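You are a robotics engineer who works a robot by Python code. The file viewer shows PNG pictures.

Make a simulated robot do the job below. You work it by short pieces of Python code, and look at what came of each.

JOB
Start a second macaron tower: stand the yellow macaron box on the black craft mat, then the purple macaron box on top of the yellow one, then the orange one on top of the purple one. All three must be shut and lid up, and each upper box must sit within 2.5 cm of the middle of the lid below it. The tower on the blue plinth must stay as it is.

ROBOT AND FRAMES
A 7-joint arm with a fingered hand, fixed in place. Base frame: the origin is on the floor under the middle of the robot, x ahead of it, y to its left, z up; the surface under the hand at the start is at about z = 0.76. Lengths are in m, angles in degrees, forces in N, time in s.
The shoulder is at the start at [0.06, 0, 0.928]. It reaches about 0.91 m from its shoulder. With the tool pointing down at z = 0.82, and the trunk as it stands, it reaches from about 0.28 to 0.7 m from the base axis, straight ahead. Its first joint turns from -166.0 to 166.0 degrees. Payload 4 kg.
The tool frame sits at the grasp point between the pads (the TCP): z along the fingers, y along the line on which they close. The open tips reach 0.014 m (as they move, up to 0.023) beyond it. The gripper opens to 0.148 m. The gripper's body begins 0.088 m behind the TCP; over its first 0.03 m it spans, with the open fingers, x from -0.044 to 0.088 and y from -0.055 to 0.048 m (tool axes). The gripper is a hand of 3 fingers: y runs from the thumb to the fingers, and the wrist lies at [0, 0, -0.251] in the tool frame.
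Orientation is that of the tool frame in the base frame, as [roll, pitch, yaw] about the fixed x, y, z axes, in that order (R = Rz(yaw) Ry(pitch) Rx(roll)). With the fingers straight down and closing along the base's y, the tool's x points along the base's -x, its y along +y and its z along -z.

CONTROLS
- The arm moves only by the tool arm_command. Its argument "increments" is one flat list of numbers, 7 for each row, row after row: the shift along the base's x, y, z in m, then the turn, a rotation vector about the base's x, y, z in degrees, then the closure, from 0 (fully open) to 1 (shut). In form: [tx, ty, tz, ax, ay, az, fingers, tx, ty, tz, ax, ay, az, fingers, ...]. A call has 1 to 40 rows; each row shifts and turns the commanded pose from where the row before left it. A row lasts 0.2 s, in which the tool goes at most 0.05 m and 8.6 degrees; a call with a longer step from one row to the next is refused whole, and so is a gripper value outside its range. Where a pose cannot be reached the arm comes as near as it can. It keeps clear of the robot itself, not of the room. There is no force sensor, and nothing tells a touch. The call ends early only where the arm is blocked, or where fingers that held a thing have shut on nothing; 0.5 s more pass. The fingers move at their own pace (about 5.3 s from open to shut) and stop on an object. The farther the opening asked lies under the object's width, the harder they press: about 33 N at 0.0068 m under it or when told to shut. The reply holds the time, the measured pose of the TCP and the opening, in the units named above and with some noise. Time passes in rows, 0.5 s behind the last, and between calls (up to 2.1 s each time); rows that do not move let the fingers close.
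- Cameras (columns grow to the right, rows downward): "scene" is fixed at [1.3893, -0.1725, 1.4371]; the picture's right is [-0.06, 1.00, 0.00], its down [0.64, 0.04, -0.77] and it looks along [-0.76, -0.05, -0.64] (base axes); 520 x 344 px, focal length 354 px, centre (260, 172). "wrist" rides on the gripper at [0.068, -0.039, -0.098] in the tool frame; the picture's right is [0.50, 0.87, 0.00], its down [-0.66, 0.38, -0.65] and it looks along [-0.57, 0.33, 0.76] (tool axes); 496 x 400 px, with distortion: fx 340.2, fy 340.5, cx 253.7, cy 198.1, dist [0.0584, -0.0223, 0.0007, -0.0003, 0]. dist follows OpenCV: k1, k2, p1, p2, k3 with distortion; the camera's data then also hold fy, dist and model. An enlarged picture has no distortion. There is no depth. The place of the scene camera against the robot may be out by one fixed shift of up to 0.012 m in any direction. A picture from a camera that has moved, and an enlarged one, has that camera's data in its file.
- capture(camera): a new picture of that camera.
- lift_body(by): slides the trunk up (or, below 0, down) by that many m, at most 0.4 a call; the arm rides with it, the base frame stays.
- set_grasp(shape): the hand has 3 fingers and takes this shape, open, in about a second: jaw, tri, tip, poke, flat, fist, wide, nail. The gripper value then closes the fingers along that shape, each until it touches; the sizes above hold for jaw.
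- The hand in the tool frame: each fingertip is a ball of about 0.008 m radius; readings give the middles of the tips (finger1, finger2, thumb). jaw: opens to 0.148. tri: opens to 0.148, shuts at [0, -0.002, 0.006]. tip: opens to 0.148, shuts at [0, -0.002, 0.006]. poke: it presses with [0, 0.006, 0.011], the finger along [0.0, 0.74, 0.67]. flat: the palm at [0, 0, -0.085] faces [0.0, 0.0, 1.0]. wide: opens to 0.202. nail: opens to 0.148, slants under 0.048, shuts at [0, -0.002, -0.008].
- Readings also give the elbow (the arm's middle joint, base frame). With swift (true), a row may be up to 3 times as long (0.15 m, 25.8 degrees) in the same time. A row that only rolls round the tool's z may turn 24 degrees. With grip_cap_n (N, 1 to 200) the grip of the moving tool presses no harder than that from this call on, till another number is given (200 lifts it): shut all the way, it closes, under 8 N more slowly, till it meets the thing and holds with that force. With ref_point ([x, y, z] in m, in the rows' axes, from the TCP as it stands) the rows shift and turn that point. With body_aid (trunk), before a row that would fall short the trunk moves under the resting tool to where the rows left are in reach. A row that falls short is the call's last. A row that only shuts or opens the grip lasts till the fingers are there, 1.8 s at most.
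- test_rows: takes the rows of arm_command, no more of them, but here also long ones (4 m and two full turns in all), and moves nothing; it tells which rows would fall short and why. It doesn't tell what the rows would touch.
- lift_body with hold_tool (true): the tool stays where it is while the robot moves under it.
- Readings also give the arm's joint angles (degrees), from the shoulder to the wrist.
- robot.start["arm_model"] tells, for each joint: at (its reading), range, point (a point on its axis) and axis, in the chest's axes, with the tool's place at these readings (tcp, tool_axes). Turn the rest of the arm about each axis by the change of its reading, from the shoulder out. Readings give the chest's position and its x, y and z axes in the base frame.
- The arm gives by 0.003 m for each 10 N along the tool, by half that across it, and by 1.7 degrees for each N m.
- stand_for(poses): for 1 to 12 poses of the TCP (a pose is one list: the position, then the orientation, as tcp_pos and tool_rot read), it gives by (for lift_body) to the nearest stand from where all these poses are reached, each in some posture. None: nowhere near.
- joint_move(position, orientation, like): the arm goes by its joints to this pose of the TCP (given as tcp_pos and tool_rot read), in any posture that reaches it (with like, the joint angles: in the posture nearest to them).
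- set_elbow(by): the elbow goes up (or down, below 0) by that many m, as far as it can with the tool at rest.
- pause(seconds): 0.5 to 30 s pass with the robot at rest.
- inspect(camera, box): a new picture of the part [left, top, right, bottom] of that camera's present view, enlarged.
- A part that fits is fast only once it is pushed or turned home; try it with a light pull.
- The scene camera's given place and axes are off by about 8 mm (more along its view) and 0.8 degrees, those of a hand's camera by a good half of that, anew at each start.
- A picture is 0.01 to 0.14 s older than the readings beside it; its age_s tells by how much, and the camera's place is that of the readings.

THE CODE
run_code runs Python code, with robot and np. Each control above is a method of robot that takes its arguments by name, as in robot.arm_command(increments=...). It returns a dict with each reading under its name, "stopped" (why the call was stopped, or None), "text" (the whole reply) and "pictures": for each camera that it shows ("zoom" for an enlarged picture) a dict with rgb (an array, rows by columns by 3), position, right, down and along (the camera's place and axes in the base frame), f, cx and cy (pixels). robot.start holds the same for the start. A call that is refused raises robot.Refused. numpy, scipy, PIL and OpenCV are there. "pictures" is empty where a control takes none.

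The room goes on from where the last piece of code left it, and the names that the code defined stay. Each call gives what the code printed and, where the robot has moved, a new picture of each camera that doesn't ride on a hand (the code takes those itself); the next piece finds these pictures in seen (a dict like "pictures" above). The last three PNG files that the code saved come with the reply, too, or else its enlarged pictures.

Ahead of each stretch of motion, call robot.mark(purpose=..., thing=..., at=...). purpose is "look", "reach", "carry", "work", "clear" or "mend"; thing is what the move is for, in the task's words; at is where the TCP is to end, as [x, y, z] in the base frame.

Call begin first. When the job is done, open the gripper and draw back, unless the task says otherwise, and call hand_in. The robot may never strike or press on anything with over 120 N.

Request:
begin()

```text
The code runs in /workdir/runs/start0.
t: 0.0
tcp_pos: [0.4649, -0.0485, 0.9714]
tool_rot: [-180.0, 0.0, 180.0]
grip_width: 0.148
shape: jaw
fingertips: [[0.0711, 0.0404, 0.0063], [-0.071, 0.0405, 0.0058], [-0.0005, -0.0819, 0.0061]]
joint angles: [24.1, 8.7, 19.5, 94.1, -3.0, 77.7, -94.2]
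elbow: [0.1405, -0.0243, 1.256]
trunk travel left (down, up): [-0.363, 0.227]
chest position: [-0.0004, -0.0001, 0.9278]
chest axes: [[1.0, -0.0004, 0.0], [0.0004, 1.0, -0.0001], [0.0, 0.0001, 1.0]]
at 0 s; pictures: scene
```

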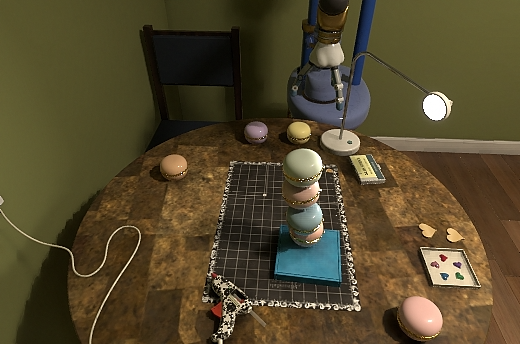

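```python
print(robot.start.keys())
for k,v in robot.start.items():
    if k!='pictures': print(k,v)
from PIL import Image
def show(p,name,s=1):
    im=Image.fromarray(p['rgb'].astype(np.uint8))
    if s!=1: im=im.resize((int(im.width*s),int(im.height*s)),Image.LANCZOS)
    im.save(name)
def meta(p): return {k:v for k,v in p.items() if k!='rgb'}
r=robot.capture(camera='scene'); S0=r['pictures']['scene']; print(meta(S0)); show(S0,'s.png',2.5)
r=robot.capture(camera='wrist'); W0=r['pictures']['wrist']; print(meta(W0)); show(W0,'w.png',2)
r=robot.inspect(camera='scene',box=[220,100,330,173]); Z0=r['pictures']['zoom']; print(meta(Z0),Z0['rgb'].shape); show(Z0,'z.png',1)
```

```text
dict_keys(['stopped', 'text', 't', 'tcp_pos', 'tool_rot', 'grip_width', 'shape', 'fingertips', 'joint angles', 'elbow', 'trunk travel left (down, up)', 'chest position', 'chest axes', 'pictures', 'arm_model'])
stopped None
text t: 0.0
tcp_pos: [0.4649, -0.0485, 0.9714]
tool_rot: [-180.0, 0.0, 180.0]
grip_width: 0.148
shape: jaw
fingertips: [[0.0711, 0.0404, 0.0063], [-0.071, 0.0405, 0.0058], [-0.0005, -0.0819, 0.0061]]
joint angles: [24.1, 8.7, 19.5, 94.1, -3.0, 77.7, -94.2]
elbow: [0.1405, -0.0243, 1.256]
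trunk travel left (down, up): [-0.363, 0.227]
chest position: [-0.0004, -0.0001, 0.9278]
chest axes: [[1.0, -0.0004, 0.0], [0.0004, 1.0, -0.0001], [0.0, 0.0001, 1.0]]
t 0.0
tcp_pos [0.4649, -0.0485, 0.9714]
tool_rot [-180.0, 0.0, 180.0]
grip_width 0.148
shape jaw
fingertips [[0.0711, 0.0404, 0.0063], [-0.071, 0.0405, 0.0058], [-0.0005, -0.0819, 0.0061]]
joint angles [24.1, 8.7, 19.5, 94.1, -3.0, 77.7, -94.2]
elbow [0.1405, -0.0243, 1.256]
trunk travel left (down, up) [-0.363, 0.227]
chest position [-0.0004, -0.0001, 0.9278]
chest axes [[1.0, -0.0004, 0.0], [0.0004, 1.0, -0.0001], [0.0, 0.0001, 1.0]]
arm_model {'at': [24.1, 8.69, 19.49, 94.13, -2.97, 77.69, -94.17], 'range': [[-164.0, 164.0], [-84.0, 118.0], [-147.0, 147.0], [2.0, 147.0], [-164.0, 164.0], [-115.0, 115.0], [-172.0, 172.0]], 'point': [[0.06, 0.0, -0.1617], [0.06, 0.0, 0.0002], [0.0739, -0.0063, 0.1], [0.1424, -0.0236, 0.3277], [0.2508, -0.0334, 0.3413], [0.4651, -0.0491, 0.2944], [0.4651, -0.0491, 0.2244]], 'axis': [[0.0, 0.0001, -1.0], [0.4084, 0.9128, 0.0001], [0.1379, -0.0617, 0.9885], [0.0839, 0.9952, 0.0505], [0.9744, -0.0713, -0.2133], [0.073, 0.9973, -0.0001], [0.0, -0.0001, -1.0]], 'slides': [False, False, False, False, False, False, False], 'tcp': [0.4651, -0.0491, 0.0437], 'tool_axes': [[-1.0, 0.0002, 0.0], [0.0002, 1.0, -0.0001], [0.0, -0.0001, -1.0]]}
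{'position': array([ 1.3893, -0.1725,  1.4371]), 'right': array([-0.0647,  0.9979,  0.    ]), 'down': array([ 0.641 ,  0.0416, -0.7664]), 'along': array([-0.7648, -0.0496, -0.6423]), 'f': 354.1, 'cx': 260.0, 'cy': 172.0, 'age_s': 0.086}
{'position': array([ 0.3967, -0.0878,  1.0695]), 'right': array([-4.984e-01,  8.669e-01, -3.000e-04]), 'down': array([0.6561, 0.3774, 0.6535]), 'along': array([ 0.5667,  0.3254, -0.7569]), 'f': 340.2, 'cx': 253.7, 'cy': 198.1, 'fy': 340.5, 'dist': array([ 0.0584, -0.0223,  0.0007, -0.0003,  0.    ]), 'model': 'radial', 'age_s': 0.103}
{'position': array([ 1.3893, -0.1725,  1.4371]), 'right': array([-0.0647,  0.9979,  0.    ]), 'down': array([ 0.641 ,  0.0416, -0.7664]), 'along': array([-0.7648, -0.0496, -0.6423]), 'f': 1668.8, 'cx': 189.3, 'cy': 339.3, 'age_s': 0.086} (344, 520, 3)
at 0 s; pictures: s.png, w.png, z.png
```

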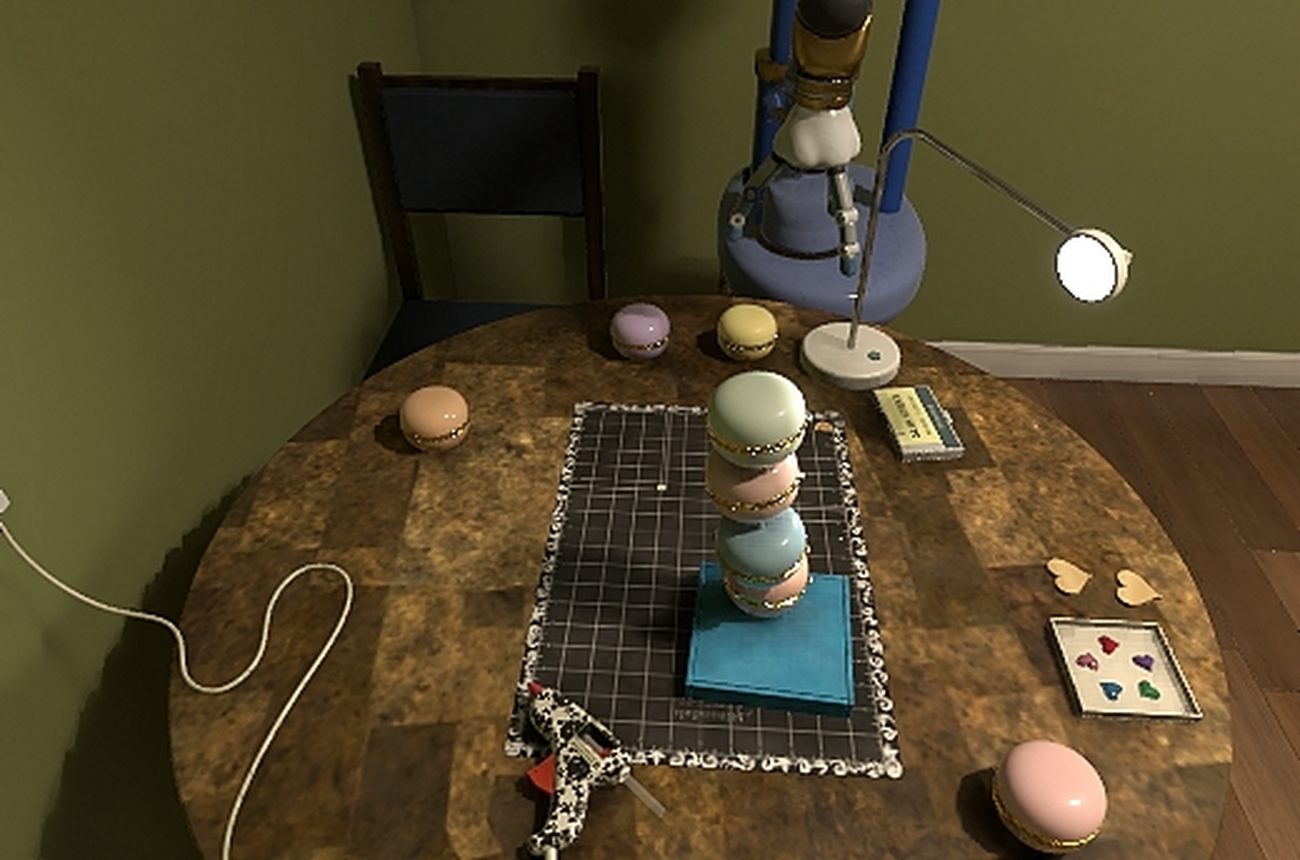

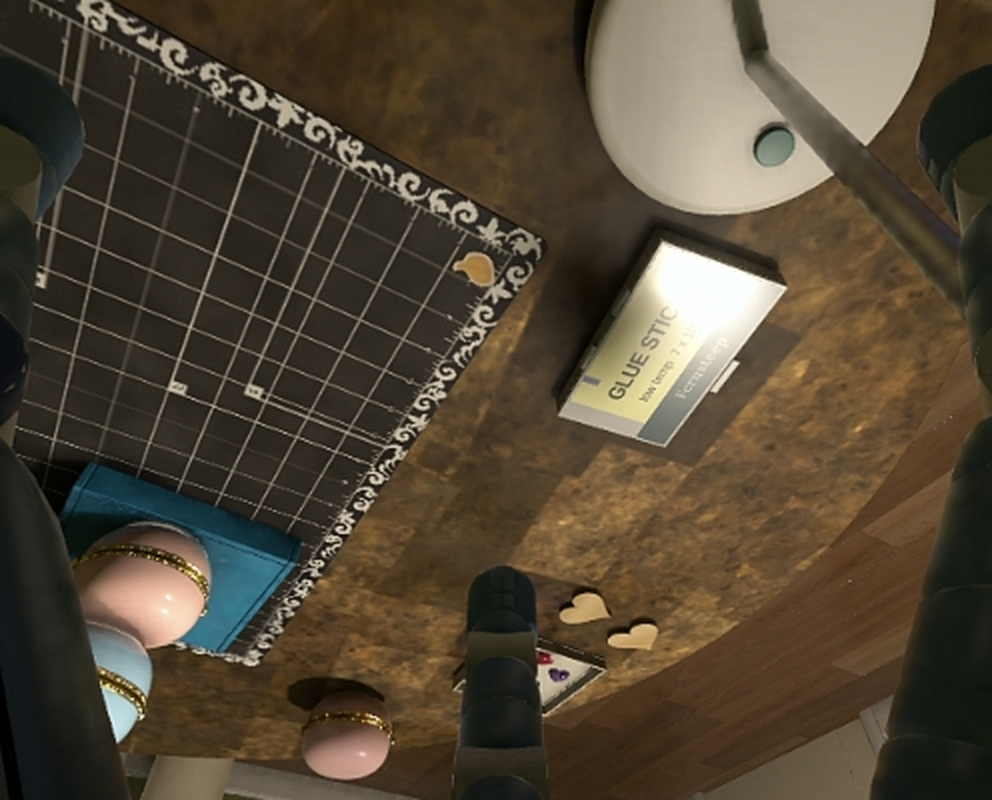

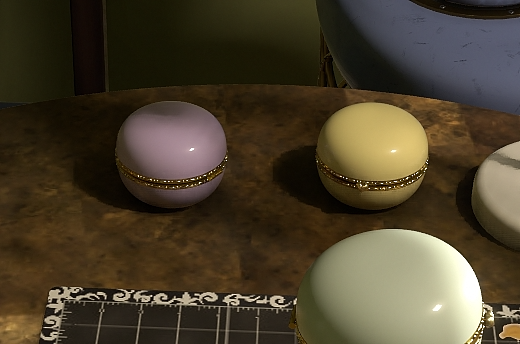

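```python
def zoom(cam,cx,cy,w,name=None,s=2):
    asp=344/520 if cam=='scene' else 400/496
    h=w*asp
    r=robot.inspect(camera=cam,box=[cx-w/2,cy-h/2,cx+w/2,cy+h/2]); p=r['pictures']['zoom']
    if name: show(p,name,s)
    return p
ZY=zoom('scene',299,133,56,'zy.png'); ZP=zoom('scene',256,133,56,'zp.png'); ZO=zoom('scene',174,168,56,'zo.png')
for p in (ZY,ZP,ZO): print(meta(p))
```

```text
{'position': array([ 1.3893, -0.1725,  1.4371]), 'right': array([-0.0647,  0.9979,  0.    ]), 'down': array([ 0.641 ,  0.0416, -0.7664]), 'along': array([-0.7648, -0.0496, -0.6423]), 'f': 3288.4, 'cx': -102.1, 'cy': 534.1, 'age_s': 0.086}
{'position': array([ 1.3893, -0.1725,  1.4371]), 'right': array([-0.0647,  0.9979,  0.    ]), 'down': array([ 0.641 ,  0.0416, -0.7664]), 'along': array([-0.7648, -0.0496, -0.6423]), 'f': 3288.4, 'cx': 297.1, 'cy': 534.1, 'age_s': 0.086}
{'position': array([ 1.3893, -0.1725,  1.4371]), 'right': array([-0.0647,  0.9979,  0.    ]), 'down': array([ 0.641 ,  0.0416, -0.7664]), 'along': array([-0.7648, -0.0496, -0.6423]), 'f': 3288.4, 'cx': 1058.6, 'cy': 209.1, 'age_s': 0.086}
at 0 s; pictures: zy.png, zp.png, zo.png
```

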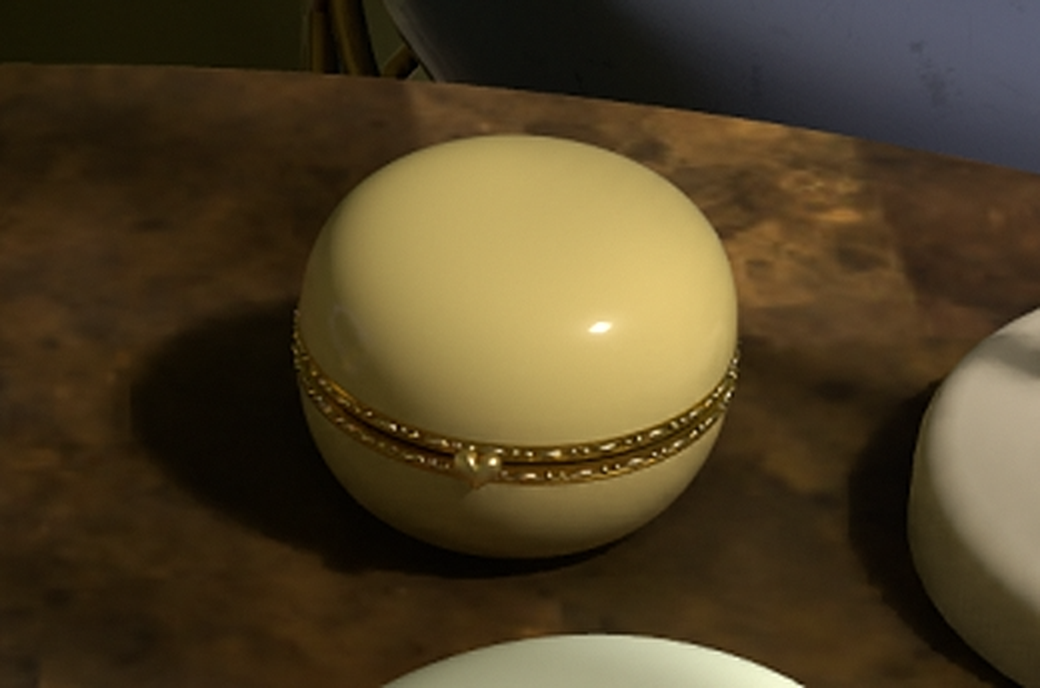

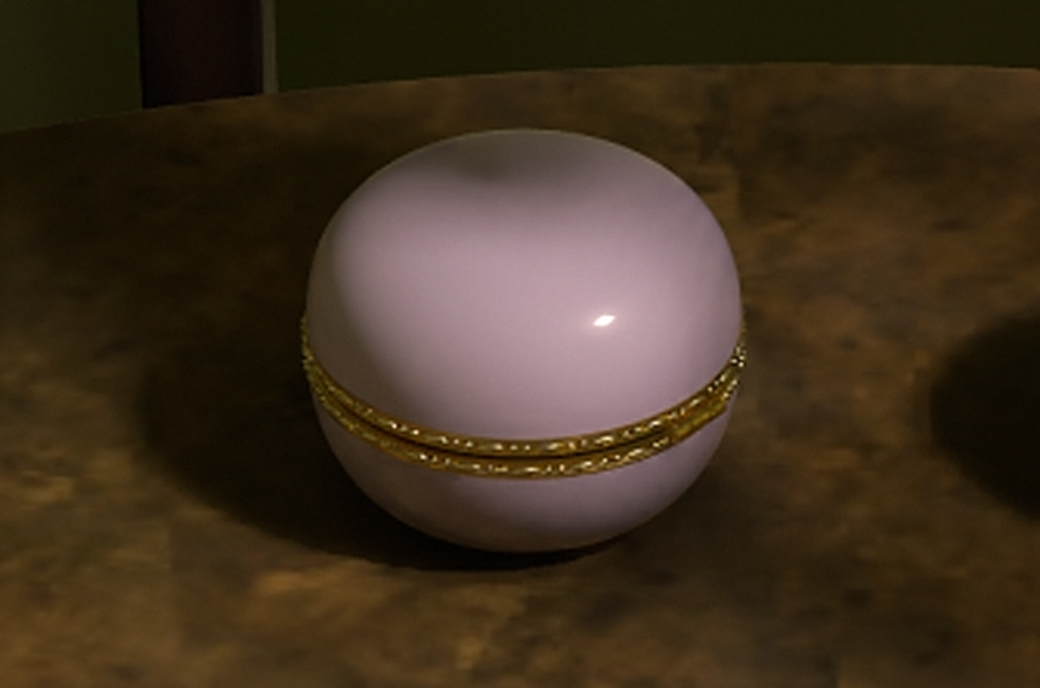

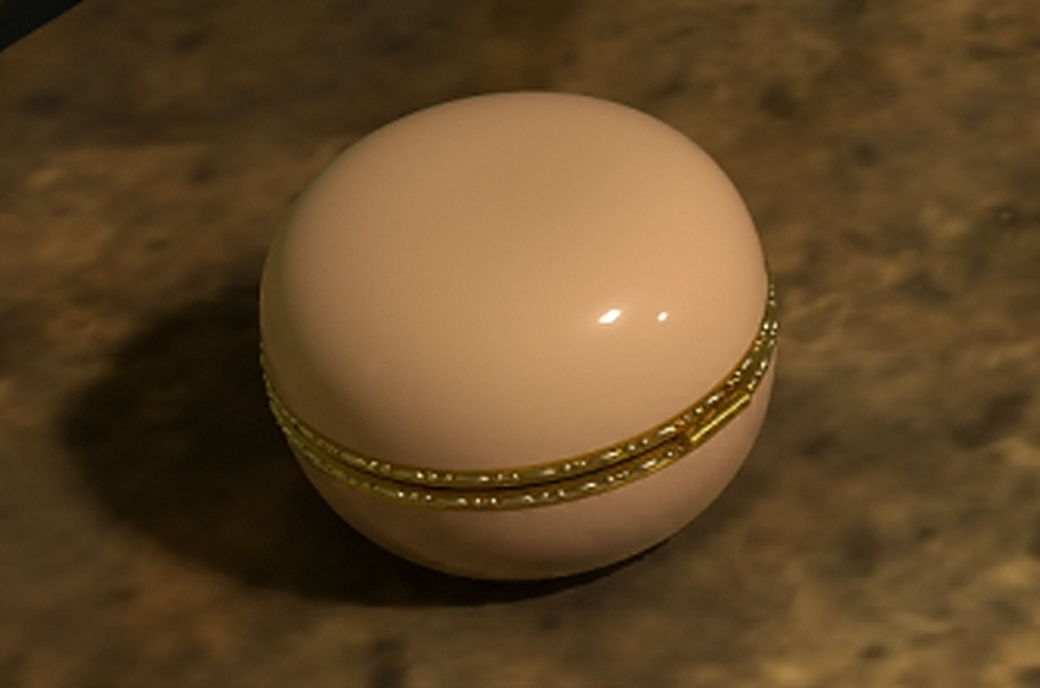

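```python
ZT=zoom('scene',304,178,100,'zt.png'); ZT2=zoom('scene',304,228,100,'zt2.png'); ZK=zoom('scene',420,317,80,'zk.png')
```

```text
at 0 s; pictures: zt.png, zt2.png, zk.png
```

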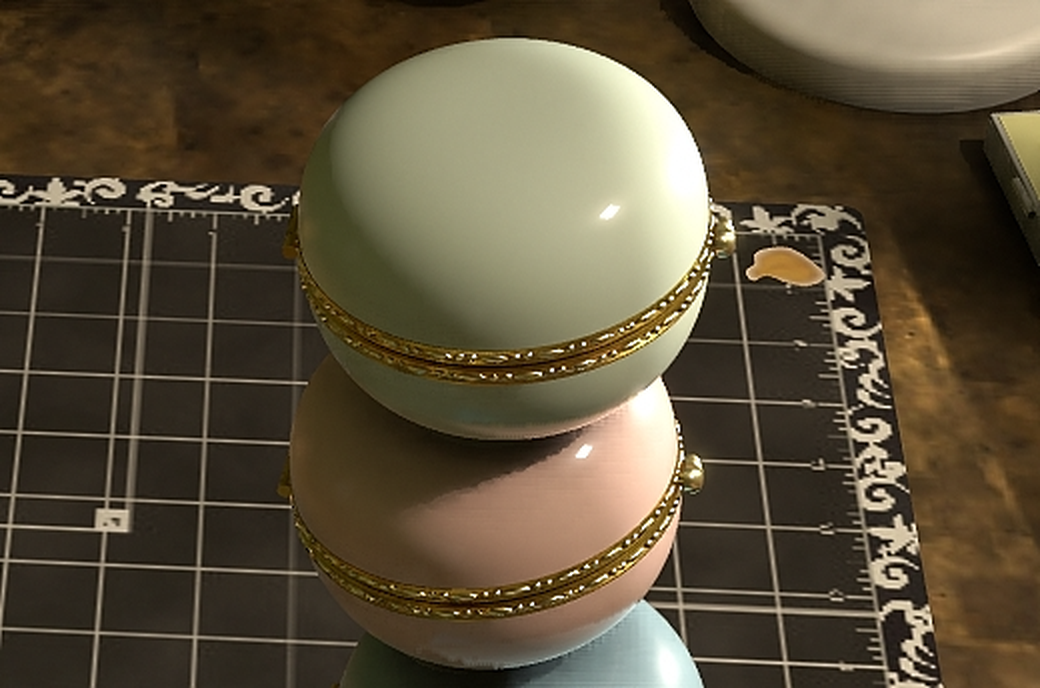

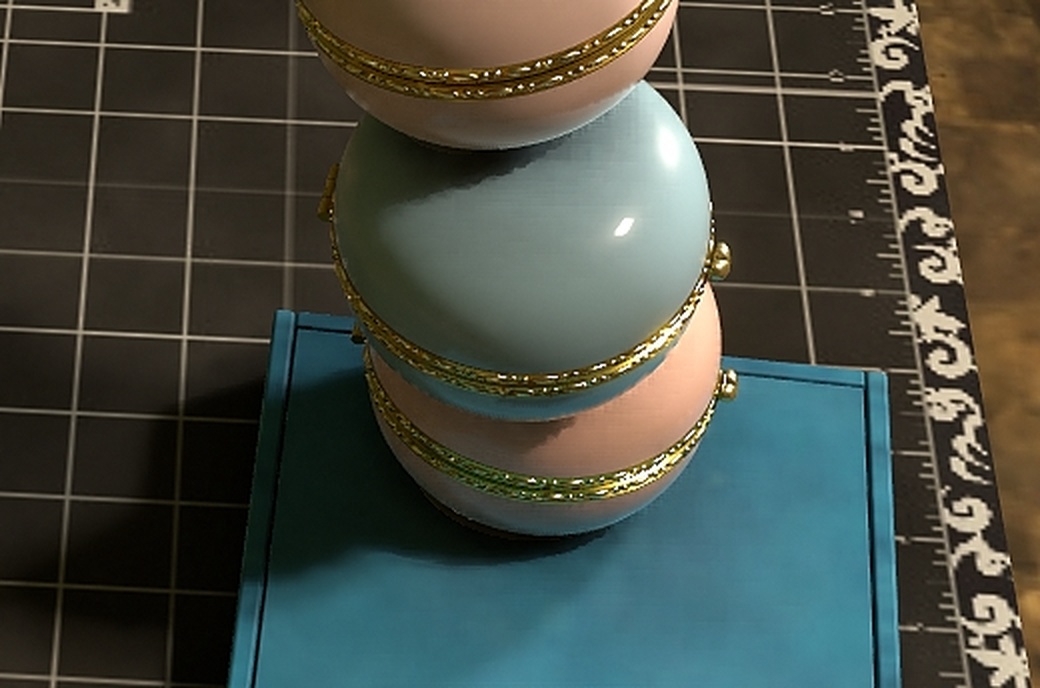

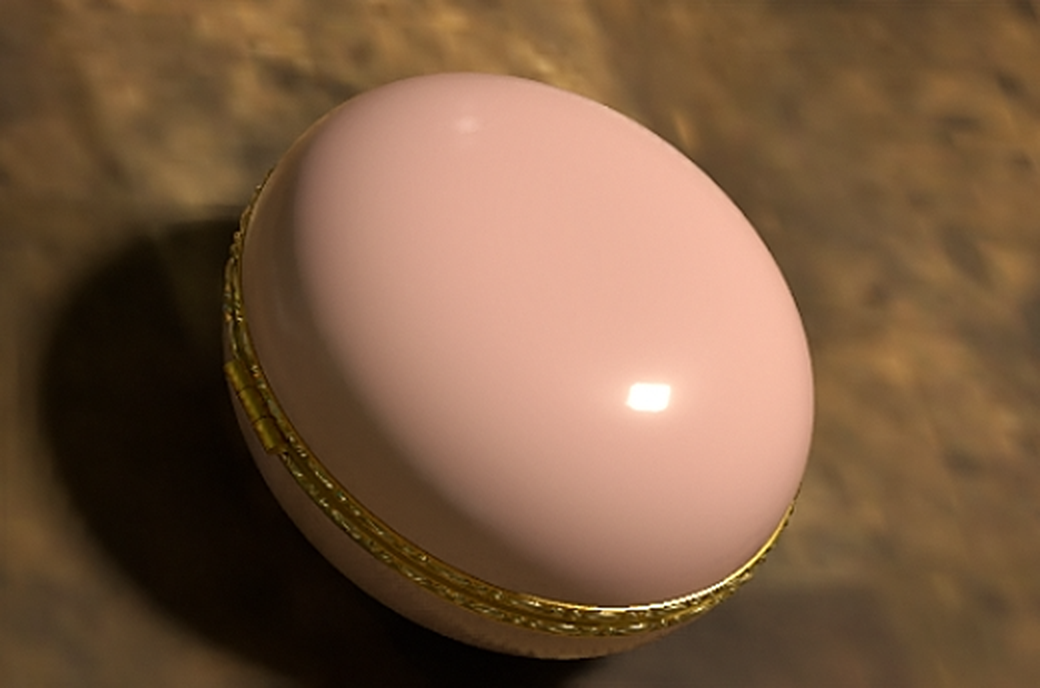

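```python
import cv2
from scipy.spatial.transform import Rotation as Rot
from scipy.optimize import least_squares
def axes(p):
    M=np.array([p['right'],p['down'],p['along']],float).T
    U,_,Vt=np.linalg.svd(M); return U@Vt
def ray(p,u,v):
    if 'dist' in p and p.get('dist') is not None:
        K=np.array([[p['f'],0,p['cx']],[0,p.get('fy',p['f']),p['cy']],[0,0,1]])
        x,y=cv2.undistortPoints(np.array([[[u,v]]],float),K,np.array(p['dist'],float))[0,0]
    else: x,y=(u-p['cx'])/p['f'],(v-p['cy'])/p.get('fy',p['f'])
    d=axes(p)@np.array([x,y,1]); return d/np.linalg.norm(d)
def hit(p,u,v,z):
    d=ray(p,u,v); o=np.array(p['position']); return o+d*(z-o[2])/d[2]
def proj(p,P):
    P=np.atleast_2d(P); c=(P-np.array(p['position']))@axes(p)
    x=c[:,0]/c[:,2]; y=c[:,1]/c[:,2]
    if 'dist' in p and p.get('dist') is not None:
        k1,k2,p1,p2,k3=p['dist']; r2=x*x+y*y; k=1+k1*r2+k2*r2*r2+k3*r2**3
        x,y=x*k+2*p1*x*y+p2*(r2+2*x*x), y*k+p1*(r2+2*y*y)+2*p2*x*y
    return np.stack([p['f']*x+p['cx'],p.get('fy',p['f'])*y+p['cy']],1)
def tri(obs):
    A=np.zeros((3,3));b=np.zeros(3)
    for p,u,v in obs:
        d=ray(p,u,v);M=np.eye(3)-np.outer(d,d);A+=M;b+=M@np.array(p['position'])
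    X=np.linalg.solve(A,b)
    return X,[float(np.linalg.norm(np.cross(X-p['position'],ray(p,u,v)))) for p,u,v in obs]
np.set_printoptions(precision=4,suppress=True)
for n,s,w in [('mat corner near-left',(ZT,862/2,206/2),(547/2,240/2)),('lamp button',(S0,874/2.5,355/2.5),(774/2,147/2)),('heart1',(S0,1068/2.5,577/2.5),(585/2,608/2)),('heart2',(S0,1136/2.5,588/2.5),(635/2,636/2)),('blob',(ZT,788/2,267/2),(477/2,269/2)),('mat far-left',(S0,902/2.5,778/2.5),(258/2,667/2)),('plinth corner',(ZT2,887/2,373/2),(301/2,541/2))]:
    print(n,tri([s,(W0,)+w]),hit(*s,0.76),hit(W0,*w,0.76))
for n,p,u,v,w in [('Y',ZY,517,358,445),('P',ZP,524,352,444),('O',ZO,518,347,518)]:
    X=hit(p,u/2,v/2,0.79); print(n,X,'diam',w/2/p['f']*np.dot(X-p['position'],p['along']))
for n,u,v in [('mat a',575,402),('mat b',842,411),('mat c',902,778),('mat d',503,755),('lamp base',850,355)]:
    print(n,hit(S0,u/2.5,v/2.5,0.76))
ZH=zoom('scene',325,70,150,'zh.png')
ZL=zoom('scene',380,100,190,'zl.png')
```

```text
mat corner near-left (array([0.5298, 0.0097, 0.7578]), [0.0019247592134472458, 0.0019247592134472968]) [0.5334 0.0071 0.76  ] [0.5291 0.011  0.76  ]
lamp button (array([0.4367, 0.059 , 0.7813]), [0.004802500032346246, 0.004802500032346294]) [0.4095 0.0613 0.76  ] [0.4394 0.0756 0.76  ]
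heart1 (array([0.7859, 0.2047, 0.7652]), [0.0027513391827324713, 0.0027513391827323898]) [0.7832 0.2045 0.76  ] [0.7942 0.2135 0.76  ]
heart2 (array([0.7981, 0.2641, 0.7667]), [0.0013231808126708126, 0.0013231808126707516]) [0.7932 0.267  0.76  ] [0.808 0.274 0.76 ]
blob (array([ 0.5612, -0.014 ,  0.7591]), [0.0026216970733633506, 0.002621697073363345]) [ 0.5631 -0.0169  0.76  ] [ 0.561  -0.0116  0.76  ]
mat far-left (array([1.0095, 0.0085, 0.763 ]), [0.0017274506858695753, 0.0017274506858695501]) [1.0081 0.0075 0.76  ] [1.0165 0.0112 0.76  ]
plinth corner (array([ 0.808 , -0.0174,  0.772 ]), [0.001097097602460193, 0.0010970976024601477]) [ 0.7973 -0.0134  0.76  ] [ 0.8242 -0.0157  0.76  ]
Y [ 0.4166 -0.1085  0.79  ] diam 0.0782426314375121
P [ 0.4237 -0.2475  0.79  ] diam 0.07816435199767964
O [ 0.6177 -0.4712  0.79  ] diam 0.08038077390890357
mat a [ 0.5353 -0.3209  0.76  ]
mat b [0.5318 0.007  0.76  ]
mat c [1.0081 0.0075 0.76  ]
mat d [ 1.0091 -0.3191  0.76  ]
lamp base [0.4116 0.0296 0.76  ]
at 0 s; pictures: zh.png, zl.png
```

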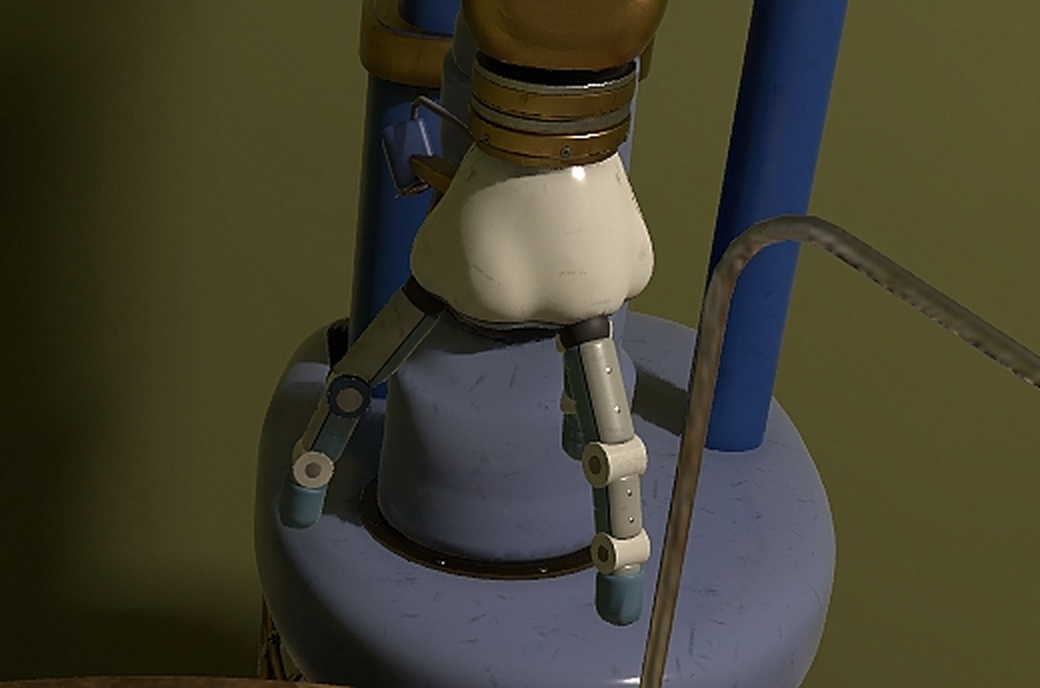

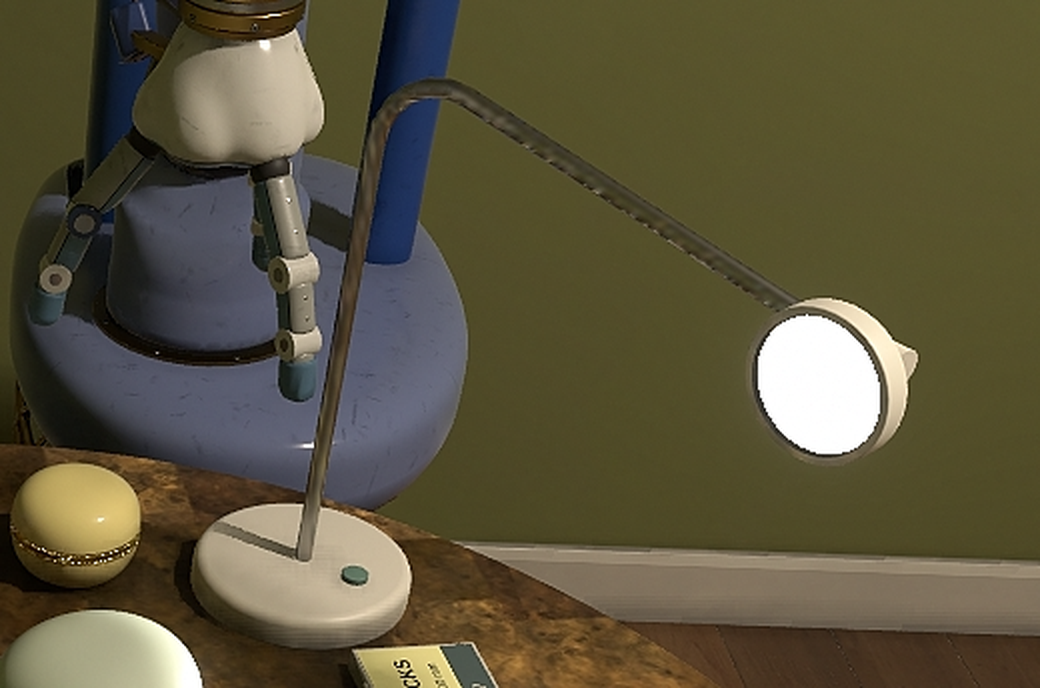

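```python
from scipy.ndimage import map_coordinates, gaussian_filter
from scipy.spatial import ConvexHull
def surf(c,R,H1,H2,n1,n2,Rm=None):
    t=np.linspace(0,np.pi/2,50); ph=np.linspace(0,2*np.pi,120,endpoint=False)
    r=np.r_[R*np.abs(np.cos(t))**(2/n1),R*np.abs(np.cos(t))**(2/n2)]; z=np.r_[H1*np.sin(t)**(2/n1),-H2*np.sin(t)**(2/n2)]
    P=np.stack([np.outer(r,np.cos(ph)),np.outer(r,np.sin(ph)),np.outer(z,np.ones_like(ph))],-1).reshape(-1,3)
    if Rm is not None: P=P@Rm.T
    return P+c
def sd_hull(uv,pts):
    h=ConvexHull(uv); return (pts@h.equations[:,:2].T+h.equations[:,2]).max(1)
def ring(c,R,Rm=None):
    ph=np.linspace(0,2*np.pi,240,endpoint=False); P=np.stack([R*np.cos(ph),R*np.sin(ph),0*ph],1)
    if Rm is not None: P=P@Rm.T
    return P+c
def snap(p,pts,w=4):
    im=gaussian_filter(p['rgb'].astype(float),(0.7,0.7,0)); c=pts.mean(0); out=[]
    for q in pts:
        d=(q-c)/np.linalg.norm(q-c); s=np.arange(-w,w+.01,.25); L=q+np.outer(s,d)
        v=np.stack([map_coordinates(im[...,k],[L[:,1]-.5,L[:,0]-.5],order=3,mode='nearest') for k in range(3)],1)
        g=np.linalg.norm(np.gradient(v,axis=0),axis=1); out.append(L[g.argmax()])
    return np.array(out)
sil={'Y':(ZY,[(520,135),(440,146),(370,185),(320,250),(600,146),(670,185),(720,245),(738,310),(715,452),(670,508),(600,547),(520,558),(440,547),(370,508),(325,455)],[(330,398),(400,438),(440,454),(530,466),(600,460),(660,441),(710,408)]),
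'P':(ZP,[(524,128),(440,142),(370,185),(325,250),(610,142),(680,185),(725,248),(741,305),(720,450),(675,503),(600,543),(524,552),(440,539),(375,502),(330,445)],[(335,396),(400,436),(460,453),(530,459),(600,452),(650,438)]),
'O':(ZO,[(520,92),(430,106),(350,147),(290,210),(261,290),(610,102),(690,142),(745,208),(755,450),(700,520),(620,564),(520,580),(420,563),(345,517)],[(300,435),(360,472),(430,488),(500,490),(580,478),(650,454)])}
D={k:(p,snap(p,np.array(a)/2.),np.array(b)/2.) for k,(p,a,b) in sil.items()}
def res(x,zc):
    R,H1,H2,n1,n2=x[:5]; out=[]
    for i,k in enumerate('YPO'):
        p,a,b=D[k]; c=np.r_[x[5+2*i:7+2*i],zc]
        out+=list(sd_hull(proj(p,surf(c,R,H1,H2,n1,n2)),a)); out+=list(sd_hull(proj(p,ring(c,R)),b))
    return np.array(out)
f=least_squares(res,[.039,.03,.03,2.6,2.6,.4166,-.1085,.4237,-.2475,.6177,-.4712],args=(0.791,),x_scale=[.001]*3+[.1]*2+[.001]*6,loss='soft_l1',diff_step=1e-4)
print(f.x,np.abs(f.fun).mean(),np.abs(f.fun).max())
shape=f.x[:5].copy(); C0={k:np.r_[f.x[5+2*i:7+2*i],.791] for i,k in enumerate('YPO')}
# old tower seam rings
for nm,p,pts,z0 in [('green',ZT,[(297,235),(320,305),(380,348),(480,366),(580,356),(660,318),(700,275)],1.0),('pink',ZT,[(292,480),(320,555),(380,592),(470,604),(560,591),(630,555),(675,490)],.94)]:
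    pass
# hinge / clasp bearings
for k,p,uv in [('Y',ZY,(478,466)),('P',ZP,(700,418)),('O',ZO,(718,420))]:
    d=hit(p,uv[0]/2,uv[1]/2,.791)-C0[k]; print(k,np.degrees(np.arctan2(d[1],d[0])),np.linalg.norm(d))
# fingertips check
R0=Rot.from_euler('xyz',robot.start['tool_rot'],degrees=True)
tips=R0.apply(np.array(robot.start['fingertips']))+robot.start['tcp_pos']; print(proj(ZH,tips)*2)
def pose(yaw,tilt=0,az=0):
    a=np.radians(az); ax=np.array([np.sin(a),-np.cos(a),0])
    return Rot.from_rotvec(ax*np.radians(tilt))*Rot.from_euler('z',yaw,degrees=True)*R0
print(pose(0,20,-40).apply([0,0,1]))
for t in (0,10,14,16,18,20,22,25):
    e=pose(0,t,-40).as_euler('xyz',degrees=True)
    print(t,robot.stand_for(poses=[list(map(float,np.r_[C0['O'],e]))])['text'])
```

```text
code5:5: RuntimeWarning: divide by zero encountered in power
  r=np.r_[R*np.abs(np.cos(t))**(2/n1),R*np.abs(np.cos(t))**(2/n2)]; z=np.r_[H1*np.sin(t)**(2/n1),-H2*np.sin(t)**(2/n2)]
code4:16: RuntimeWarning: invalid value encountered in matmul
  P=np.atleast_2d(P); c=(P-np.array(p['position']))@axes(p)
code4:17: RuntimeWarning: invalid value encountered in divide
  x=c[:,0]/c[:,2]; y=c[:,1]/c[:,2]
Traceback (most recent call last):
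  File "code5", line 32, in <module>
    f=least_squares(res,[.039,.03,.03,2.6,2.6,.4166,-.1085,.4237,-.2475,.6177,-.4712],args=(0.791,),x_scale=[.001]*3+[.1]*2+[.001]*6,loss='soft_l1',diff_step=1e-4)
  File "code5", line 30, in res
    out+=list(sd_hull(proj(p,surf(c,R,H1,H2,n1,n2)),a)); out+=list(sd_hull(proj(p,ring(c,R)),b))
              ~~~~~~~^^^^^^^^^^^^^^^^^^^^^^^^^^^^^^^^^
  File "code5", line 10, in sd_hull
    h=ConvexHull(uv); return (pts@h.equations[:,:2].T+h.equations[:,2]).max(1)
ValueError: Points cannot contain NaN
at 0 s; pictures: none, as the robot has not moved
```

```python
x0=np.array([.039,.03,.03,2.6,2.6,.4166,-.1085,.4237,-.2475,.6177,-.4712]); dx=np.array([.005,.01,.01,.9,.9]+[.02]*6)
print(res(x0,.791))
f=least_squares(res,x0,args=(0.791,),bounds=(x0-dx,x0+dx),x_scale=dx,loss='soft_l1',diff_step=1e-4)
print(f.x,np.abs(f.fun).mean(),np.abs(f.fun).max())
shape=f.x[:5].copy(); C0={k:np.r_[f.x[5+2*i:7+2*i],.791] for i,k in enumerate('YPO')}
for k,p,uv in [('Y',ZY,(478,466)),('P',ZP,(700,418)),('O',ZO,(718,420))]:
    d=hit(p,uv[0]/2,uv[1]/2,.791)-C0[k]; print(k,np.degrees(np.arctan2(d[1],d[0])),np.linalg.norm(d))
R0=Rot.from_euler('xyz',robot.start['tool_rot'],degrees=True)
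tips=R0.apply(np.array(robot.start['fingertips']))+robot.start['tcp_pos']; print(proj(ZH,tips)*2)
def pose(yaw,tilt=0,az=0):
    a=np.radians(az); ax=np.array([np.sin(a),-np.cos(a),0])
    return Rot.from_rotvec(ax*np.radians(tilt))*Rot.from_euler('z',yaw,degrees=True)*R0
print(pose(0,20,-40).apply([0,0,1]))
for t in (0,10,14,16,18,20,22,25):
    e=pose(0,t,-40).as_euler('xyz',degrees=True)
    print(t,robot.stand_for(poses=[list(map(float,np.r_[C0['O'],e]))])['text'])
```

```text
[ 6.8483  6.9374  6.2938  2.7292  6.648   5.6471  2.4898 -1.6518 -4.6303
 -3.0289 -1.202  -0.8029 -0.3257 -0.7019 -2.0844 -5.7239 -8.2847 -7.1063
 -7.2544 -7.5116 -7.9527 -7.0156  7.6672  7.4067  5.8534  2.4194  7.1468
  5.7007  2.1674 -1.4099 -3.0282 -1.8672 -0.0978 -0.6033 -0.4421 -1.9998
 -3.358  -7.0352 -8.1995 -7.9838 -7.5417 -6.9886 -6.3156  7.3962  6.8787
  5.7619 -0.2922 -0.8536  7.6492  6.7986  3.8418 -0.0087  0.9545  1.089
 -0.4253 -2.3667 -4.9807 -7.4891 -7.8692 -7.9945 -7.404  -6.2599 -4.7939]
[ 0.0383  0.0297  0.0339  2.9319  2.5752  0.4128 -0.1087  0.4198 -0.2477
  0.6149 -0.4712] 0.35979341864651937 2.8322583621670105
Y -10.48942335850658 0.03968982587510257
P 53.5805244907466 0.04012735175452592
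O 61.34935837417275 0.04034151081065665
[[600.4496 424.7521]
 [637.9754 587.7591]
 [317.4785 493.4737]]
[ 0.262  -0.2198 -0.9397]
0 by: None
10 by: None
14 by: None
16 by: None
18 by: None
20 by: None
22 by: None
25 by: 0.1
at 0 s; pictures: scene
```

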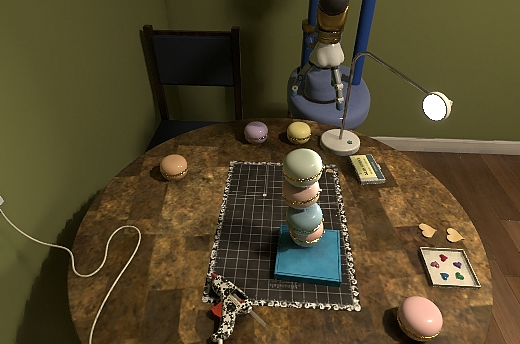

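```python
def tiles(cam,boxes):
    return [robot.inspect(camera=cam,box=list(map(float,b)))['pictures']['zoom'] for b in boxes]
ST=tiles('scene',[(x,y,x+104,y+68.8) for y in (110,165,220,275) for x in (120,205,290,375)])
def wtiles():
    return tiles('wrist',[(x,y,x+248,y+200) for y in (0,200) for x in (0,248)])
WT0=wtiles()
print(meta(WT0[0]),WT0[0]['rgb'].shape)
RES=0.0005
gx=np.arange(0.30,1.05,RES); gy=np.arange(-0.65,0.35,RES)
GX,GY=np.meshgrid(gx,gy,indexing='ij')
def ortho(ps,z=.76):
    P=np.stack([GX.ravel(),GY.ravel(),np.full(GX.size,z)],1); out=np.zeros(GX.shape+(3,),np.uint8); m=np.zeros(GX.shape,bool)
    for p in ps:
        uv=proj(p,P).astype(np.float32).reshape(GX.shape+(2,))-.5; h,w=p['rgb'].shape[:2]
        dep=((P-p['position'])@p['along']).reshape(GX.shape)
        ok=(uv[...,0]>=-.6)&(uv[...,0]<=w-.4)&(uv[...,1]>=-.6)&(uv[...,1]<=h-.4)&(dep>0.02)
        im=cv2.remap(p['rgb'].astype(np.uint8),uv[...,0],uv[...,1],cv2.INTER_LINEAR,borderMode=cv2.BORDER_REPLICATE); out[ok]=im[ok]; m|=ok
    return out,m
OS,mS=ortho(ST); OW,mW=ortho(WT0)
Image.fromarray(OS).resize((1200,900)).save('os.png'); Image.fromarray(OW).resize((1200,900)).save('ow.png')
```

```text
{'position': array([ 0.3967, -0.0878,  1.0695]), 'right': array([-0.4984,  0.8669, -0.0003]), 'down': array([0.6561, 0.3774, 0.6535]), 'along': array([ 0.5667,  0.3254, -0.7569]), 'f': 681.5, 'cx': 501.2, 'cy': 390.3, 'age_s': 0.103} (394, 496, 3)
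at 0 s; pictures: os.png, ow.png
```

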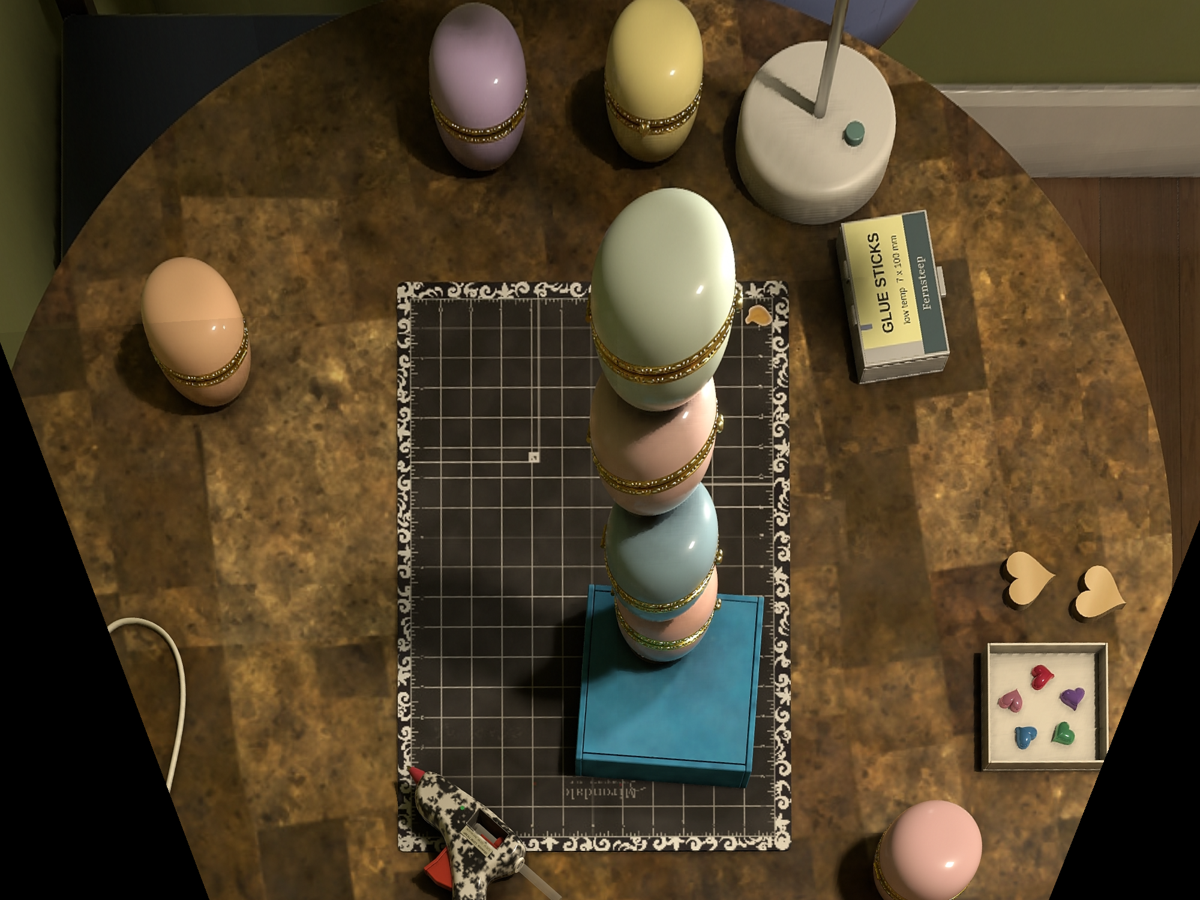

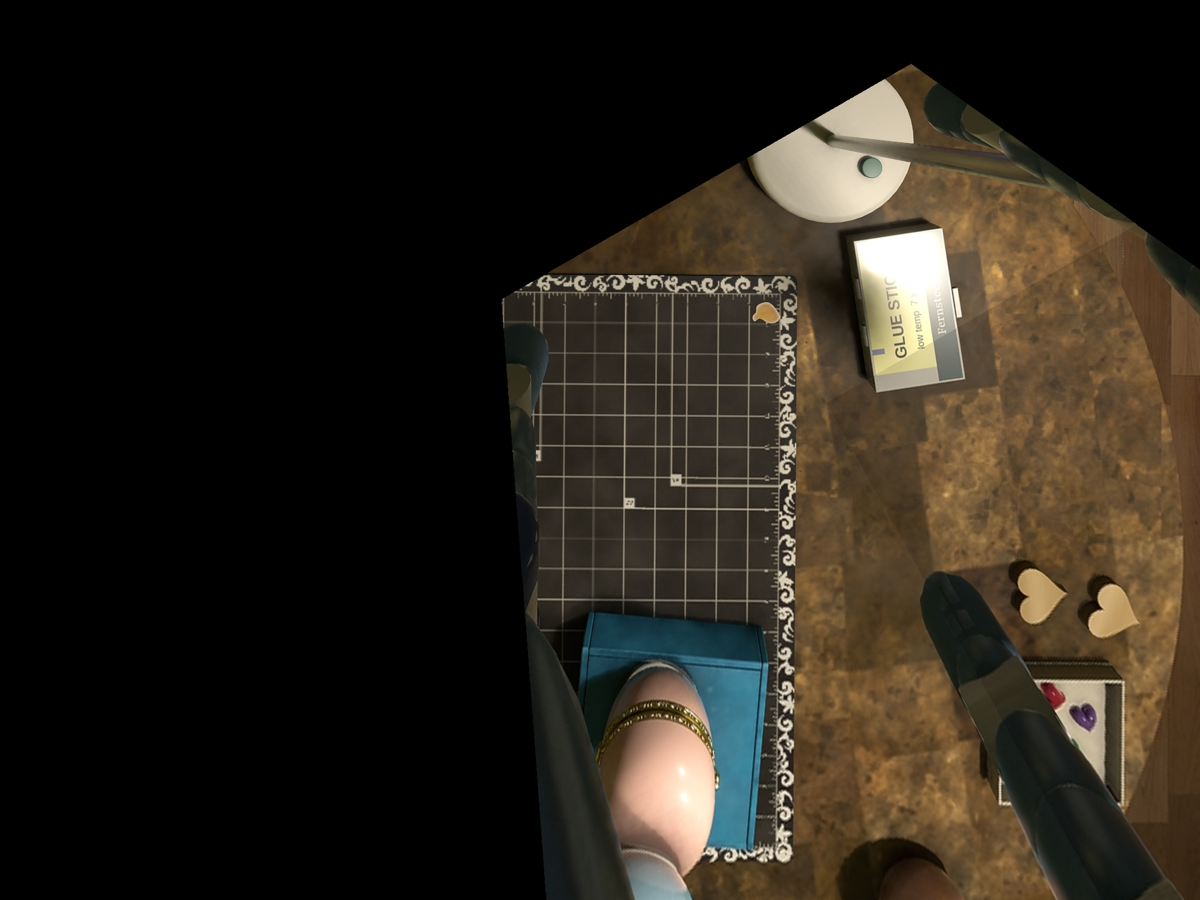

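```python
def hp(im):
    g=np.log(cv2.cvtColor(im,cv2.COLOR_RGB2GRAY).astype(np.float32)+10)
    return cv2.GaussianBlur(g,(0,0),1.5)-cv2.GaussianBlur(g,(0,0),10)
def match(A,mA,B,mB,half=32,srch=24,step=40,thr=.75):
    a,b=hp(A),hp(B); out=[]; e=half+srch
    for i in range(e,A.shape[0]-e,step):
        for j in range(e,A.shape[1]-e,step):
            if not(mA[i-half:i+half,j-half:j+half].all() and mB[i-e:i+e,j-e:j+e].all()): continue
            T=a[i-half:i+half,j-half:j+half]
            gy_,gx_=np.gradient(T); ev=np.linalg.eigvalsh([[np.sum(gx_**2),np.sum(gx_*gy_)],[np.sum(gx_*gy_),np.sum(gy_**2)]])
            if ev[0]<.25*ev[1]: continue
            c=cv2.matchTemplate(b[i-e:i+e,j-e:j+e],T,cv2.TM_CCOEFF_NORMED); k,l=np.unravel_index(c.argmax(),c.shape)
            if c.max()<thr or k in(0,2*srch) or l in (0,2*srch): continue
            dk=.5*(c[k-1,l]-c[k+1,l])/(c[k-1,l]-2*c[k,l]+c[k+1,l]); dl=.5*(c[k,l-1]-c[k,l+1])/(c[k,l-1]-2*c[k,l]+c[k,l+1])
            out.append([gx[i],gy[j],gx[i]+(k+dk-srch)*RES,gy[j]+(l+dl-srch)*RES])
    return np.array(out)
M0=match(OW,mW,OS,mS); print(len(M0))
def corr(p,x):
    q=dict(p); A=axes(p); q['position']=np.array(p['position'])+A@x[3:6]; A2=A@Rot.from_rotvec(x[:3]).as_matrix()
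    q['right'],q['down'],q['along']=A2.T; return q
def camrays(p,xy,z):
    d=(np.c_[xy,np.full(len(xy),z)]-p['position'])@axes(p); return d/np.linalg.norm(d,axis=1)[:,None]
def onmat(xy): return (xy[:,0]>.52)&(xy[:,0]<1.02)&(xy[:,1]>-.33)&(xy[:,1]<.022)
pairs=[(('w',W0,camrays(W0,M0[:,:2],.76)),('s',S0,camrays(S0,M0[:,2:],.76)),onmat(M0[:,:2]))]
known=[('s',ZH,tips,np.array([[582,440],[619,602],[300,508]])/2)]
def cal_res(x):
    X={'s':x[:6],'w':x[6:12]}; zt,th=x[12],x[13]; out=[]
    for a,b,m in pairs:
        z=zt+th*m; H=[]
        for k,p,d in (a,b):
            q=corr(p,X[k]); dd=d@axes(q).T; H.append(q['position']+dd*((z-q['position'][2])/dd[:,2])[:,None])
        out+=list(((H[0]-H[1])[:,:2]/.0007).ravel())
    for k,p,P,uv in known:
        out+=list(((proj(corr(p,X[k]),P)-uv)/p['f']/.001).ravel())
    out+=list(x[:3]/np.radians(.6))+list(x[3:6]/.009)+list(x[6:9]/np.radians(.35))+list(x[9:12]/.0035)+[(zt-.76)/.006,(th-.002)/.002]
    return np.array(out)
xc=np.r_[np.zeros(12),.76,.002]
def calibrate():
    global xc
    f=least_squares(cal_res,xc,loss='soft_l1',f_scale=1.5,x_scale=.001); xc=f.x
    sd=np.sqrt(np.diag(np.linalg.inv(f.jac.T@f.jac)))
    print('cal',xc,'\nsd',sd,'med',np.median(np.abs(f.fun)))
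calibrate()
CS=lambda p:corr(p,xc[:6]); CW=lambda p:corr(p,xc[6:12])
def res(x,zc):
    R,H1,H2,n1,n2=x[:5]; out=[]
    for i,k in enumerate('YPO'):
        p,a,b=D[k]; p=CS(p); c=np.r_[x[5+2*i:7+2*i],zc]
        out+=list(sd_hull(proj(p,surf(c,R,H1,H2,n1,n2)),a)); out+=list(sd_hull(proj(p,ring(c,R)),b))
    return np.array(out)
zc=xc[12]+.033
f=least_squares(res,x0,args=(zc,),bounds=(x0-dx,x0+dx),x_scale=dx,loss='soft_l1',diff_step=1e-4)
print(zc,f.x); shape=f.x[:5].copy(); C0={k:np.r_[f.x[5+2*i:7+2*i],zc] for i,k in enumerate('YPO')}
WZ=zoom('wrist',75,310,150,'wz.png'); WZ2=zoom('wrist',173,360,85,'wz2.png')
```

```text
278
cal [ 0.0083  0.0052  0.004   0.0008  0.0021  0.0002  0.0012  0.0026 -0.0029
  0.0005 -0.0002  0.0026  0.7615  0.002 ] 
sd [0.0006 0.0033 0.0028 0.0042 0.0017 0.0061 0.0005 0.0028 0.0033 0.0019
 0.0027 0.0012 0.0024 0.0001] med 0.10141345745800263
0.7944522721687965 [ 0.0384  0.0302  0.034   2.9439  2.5335  0.405  -0.1012  0.4112 -0.2408
  0.6075 -0.4658]
at 0 s; pictures: wz.png, wz2.png
```

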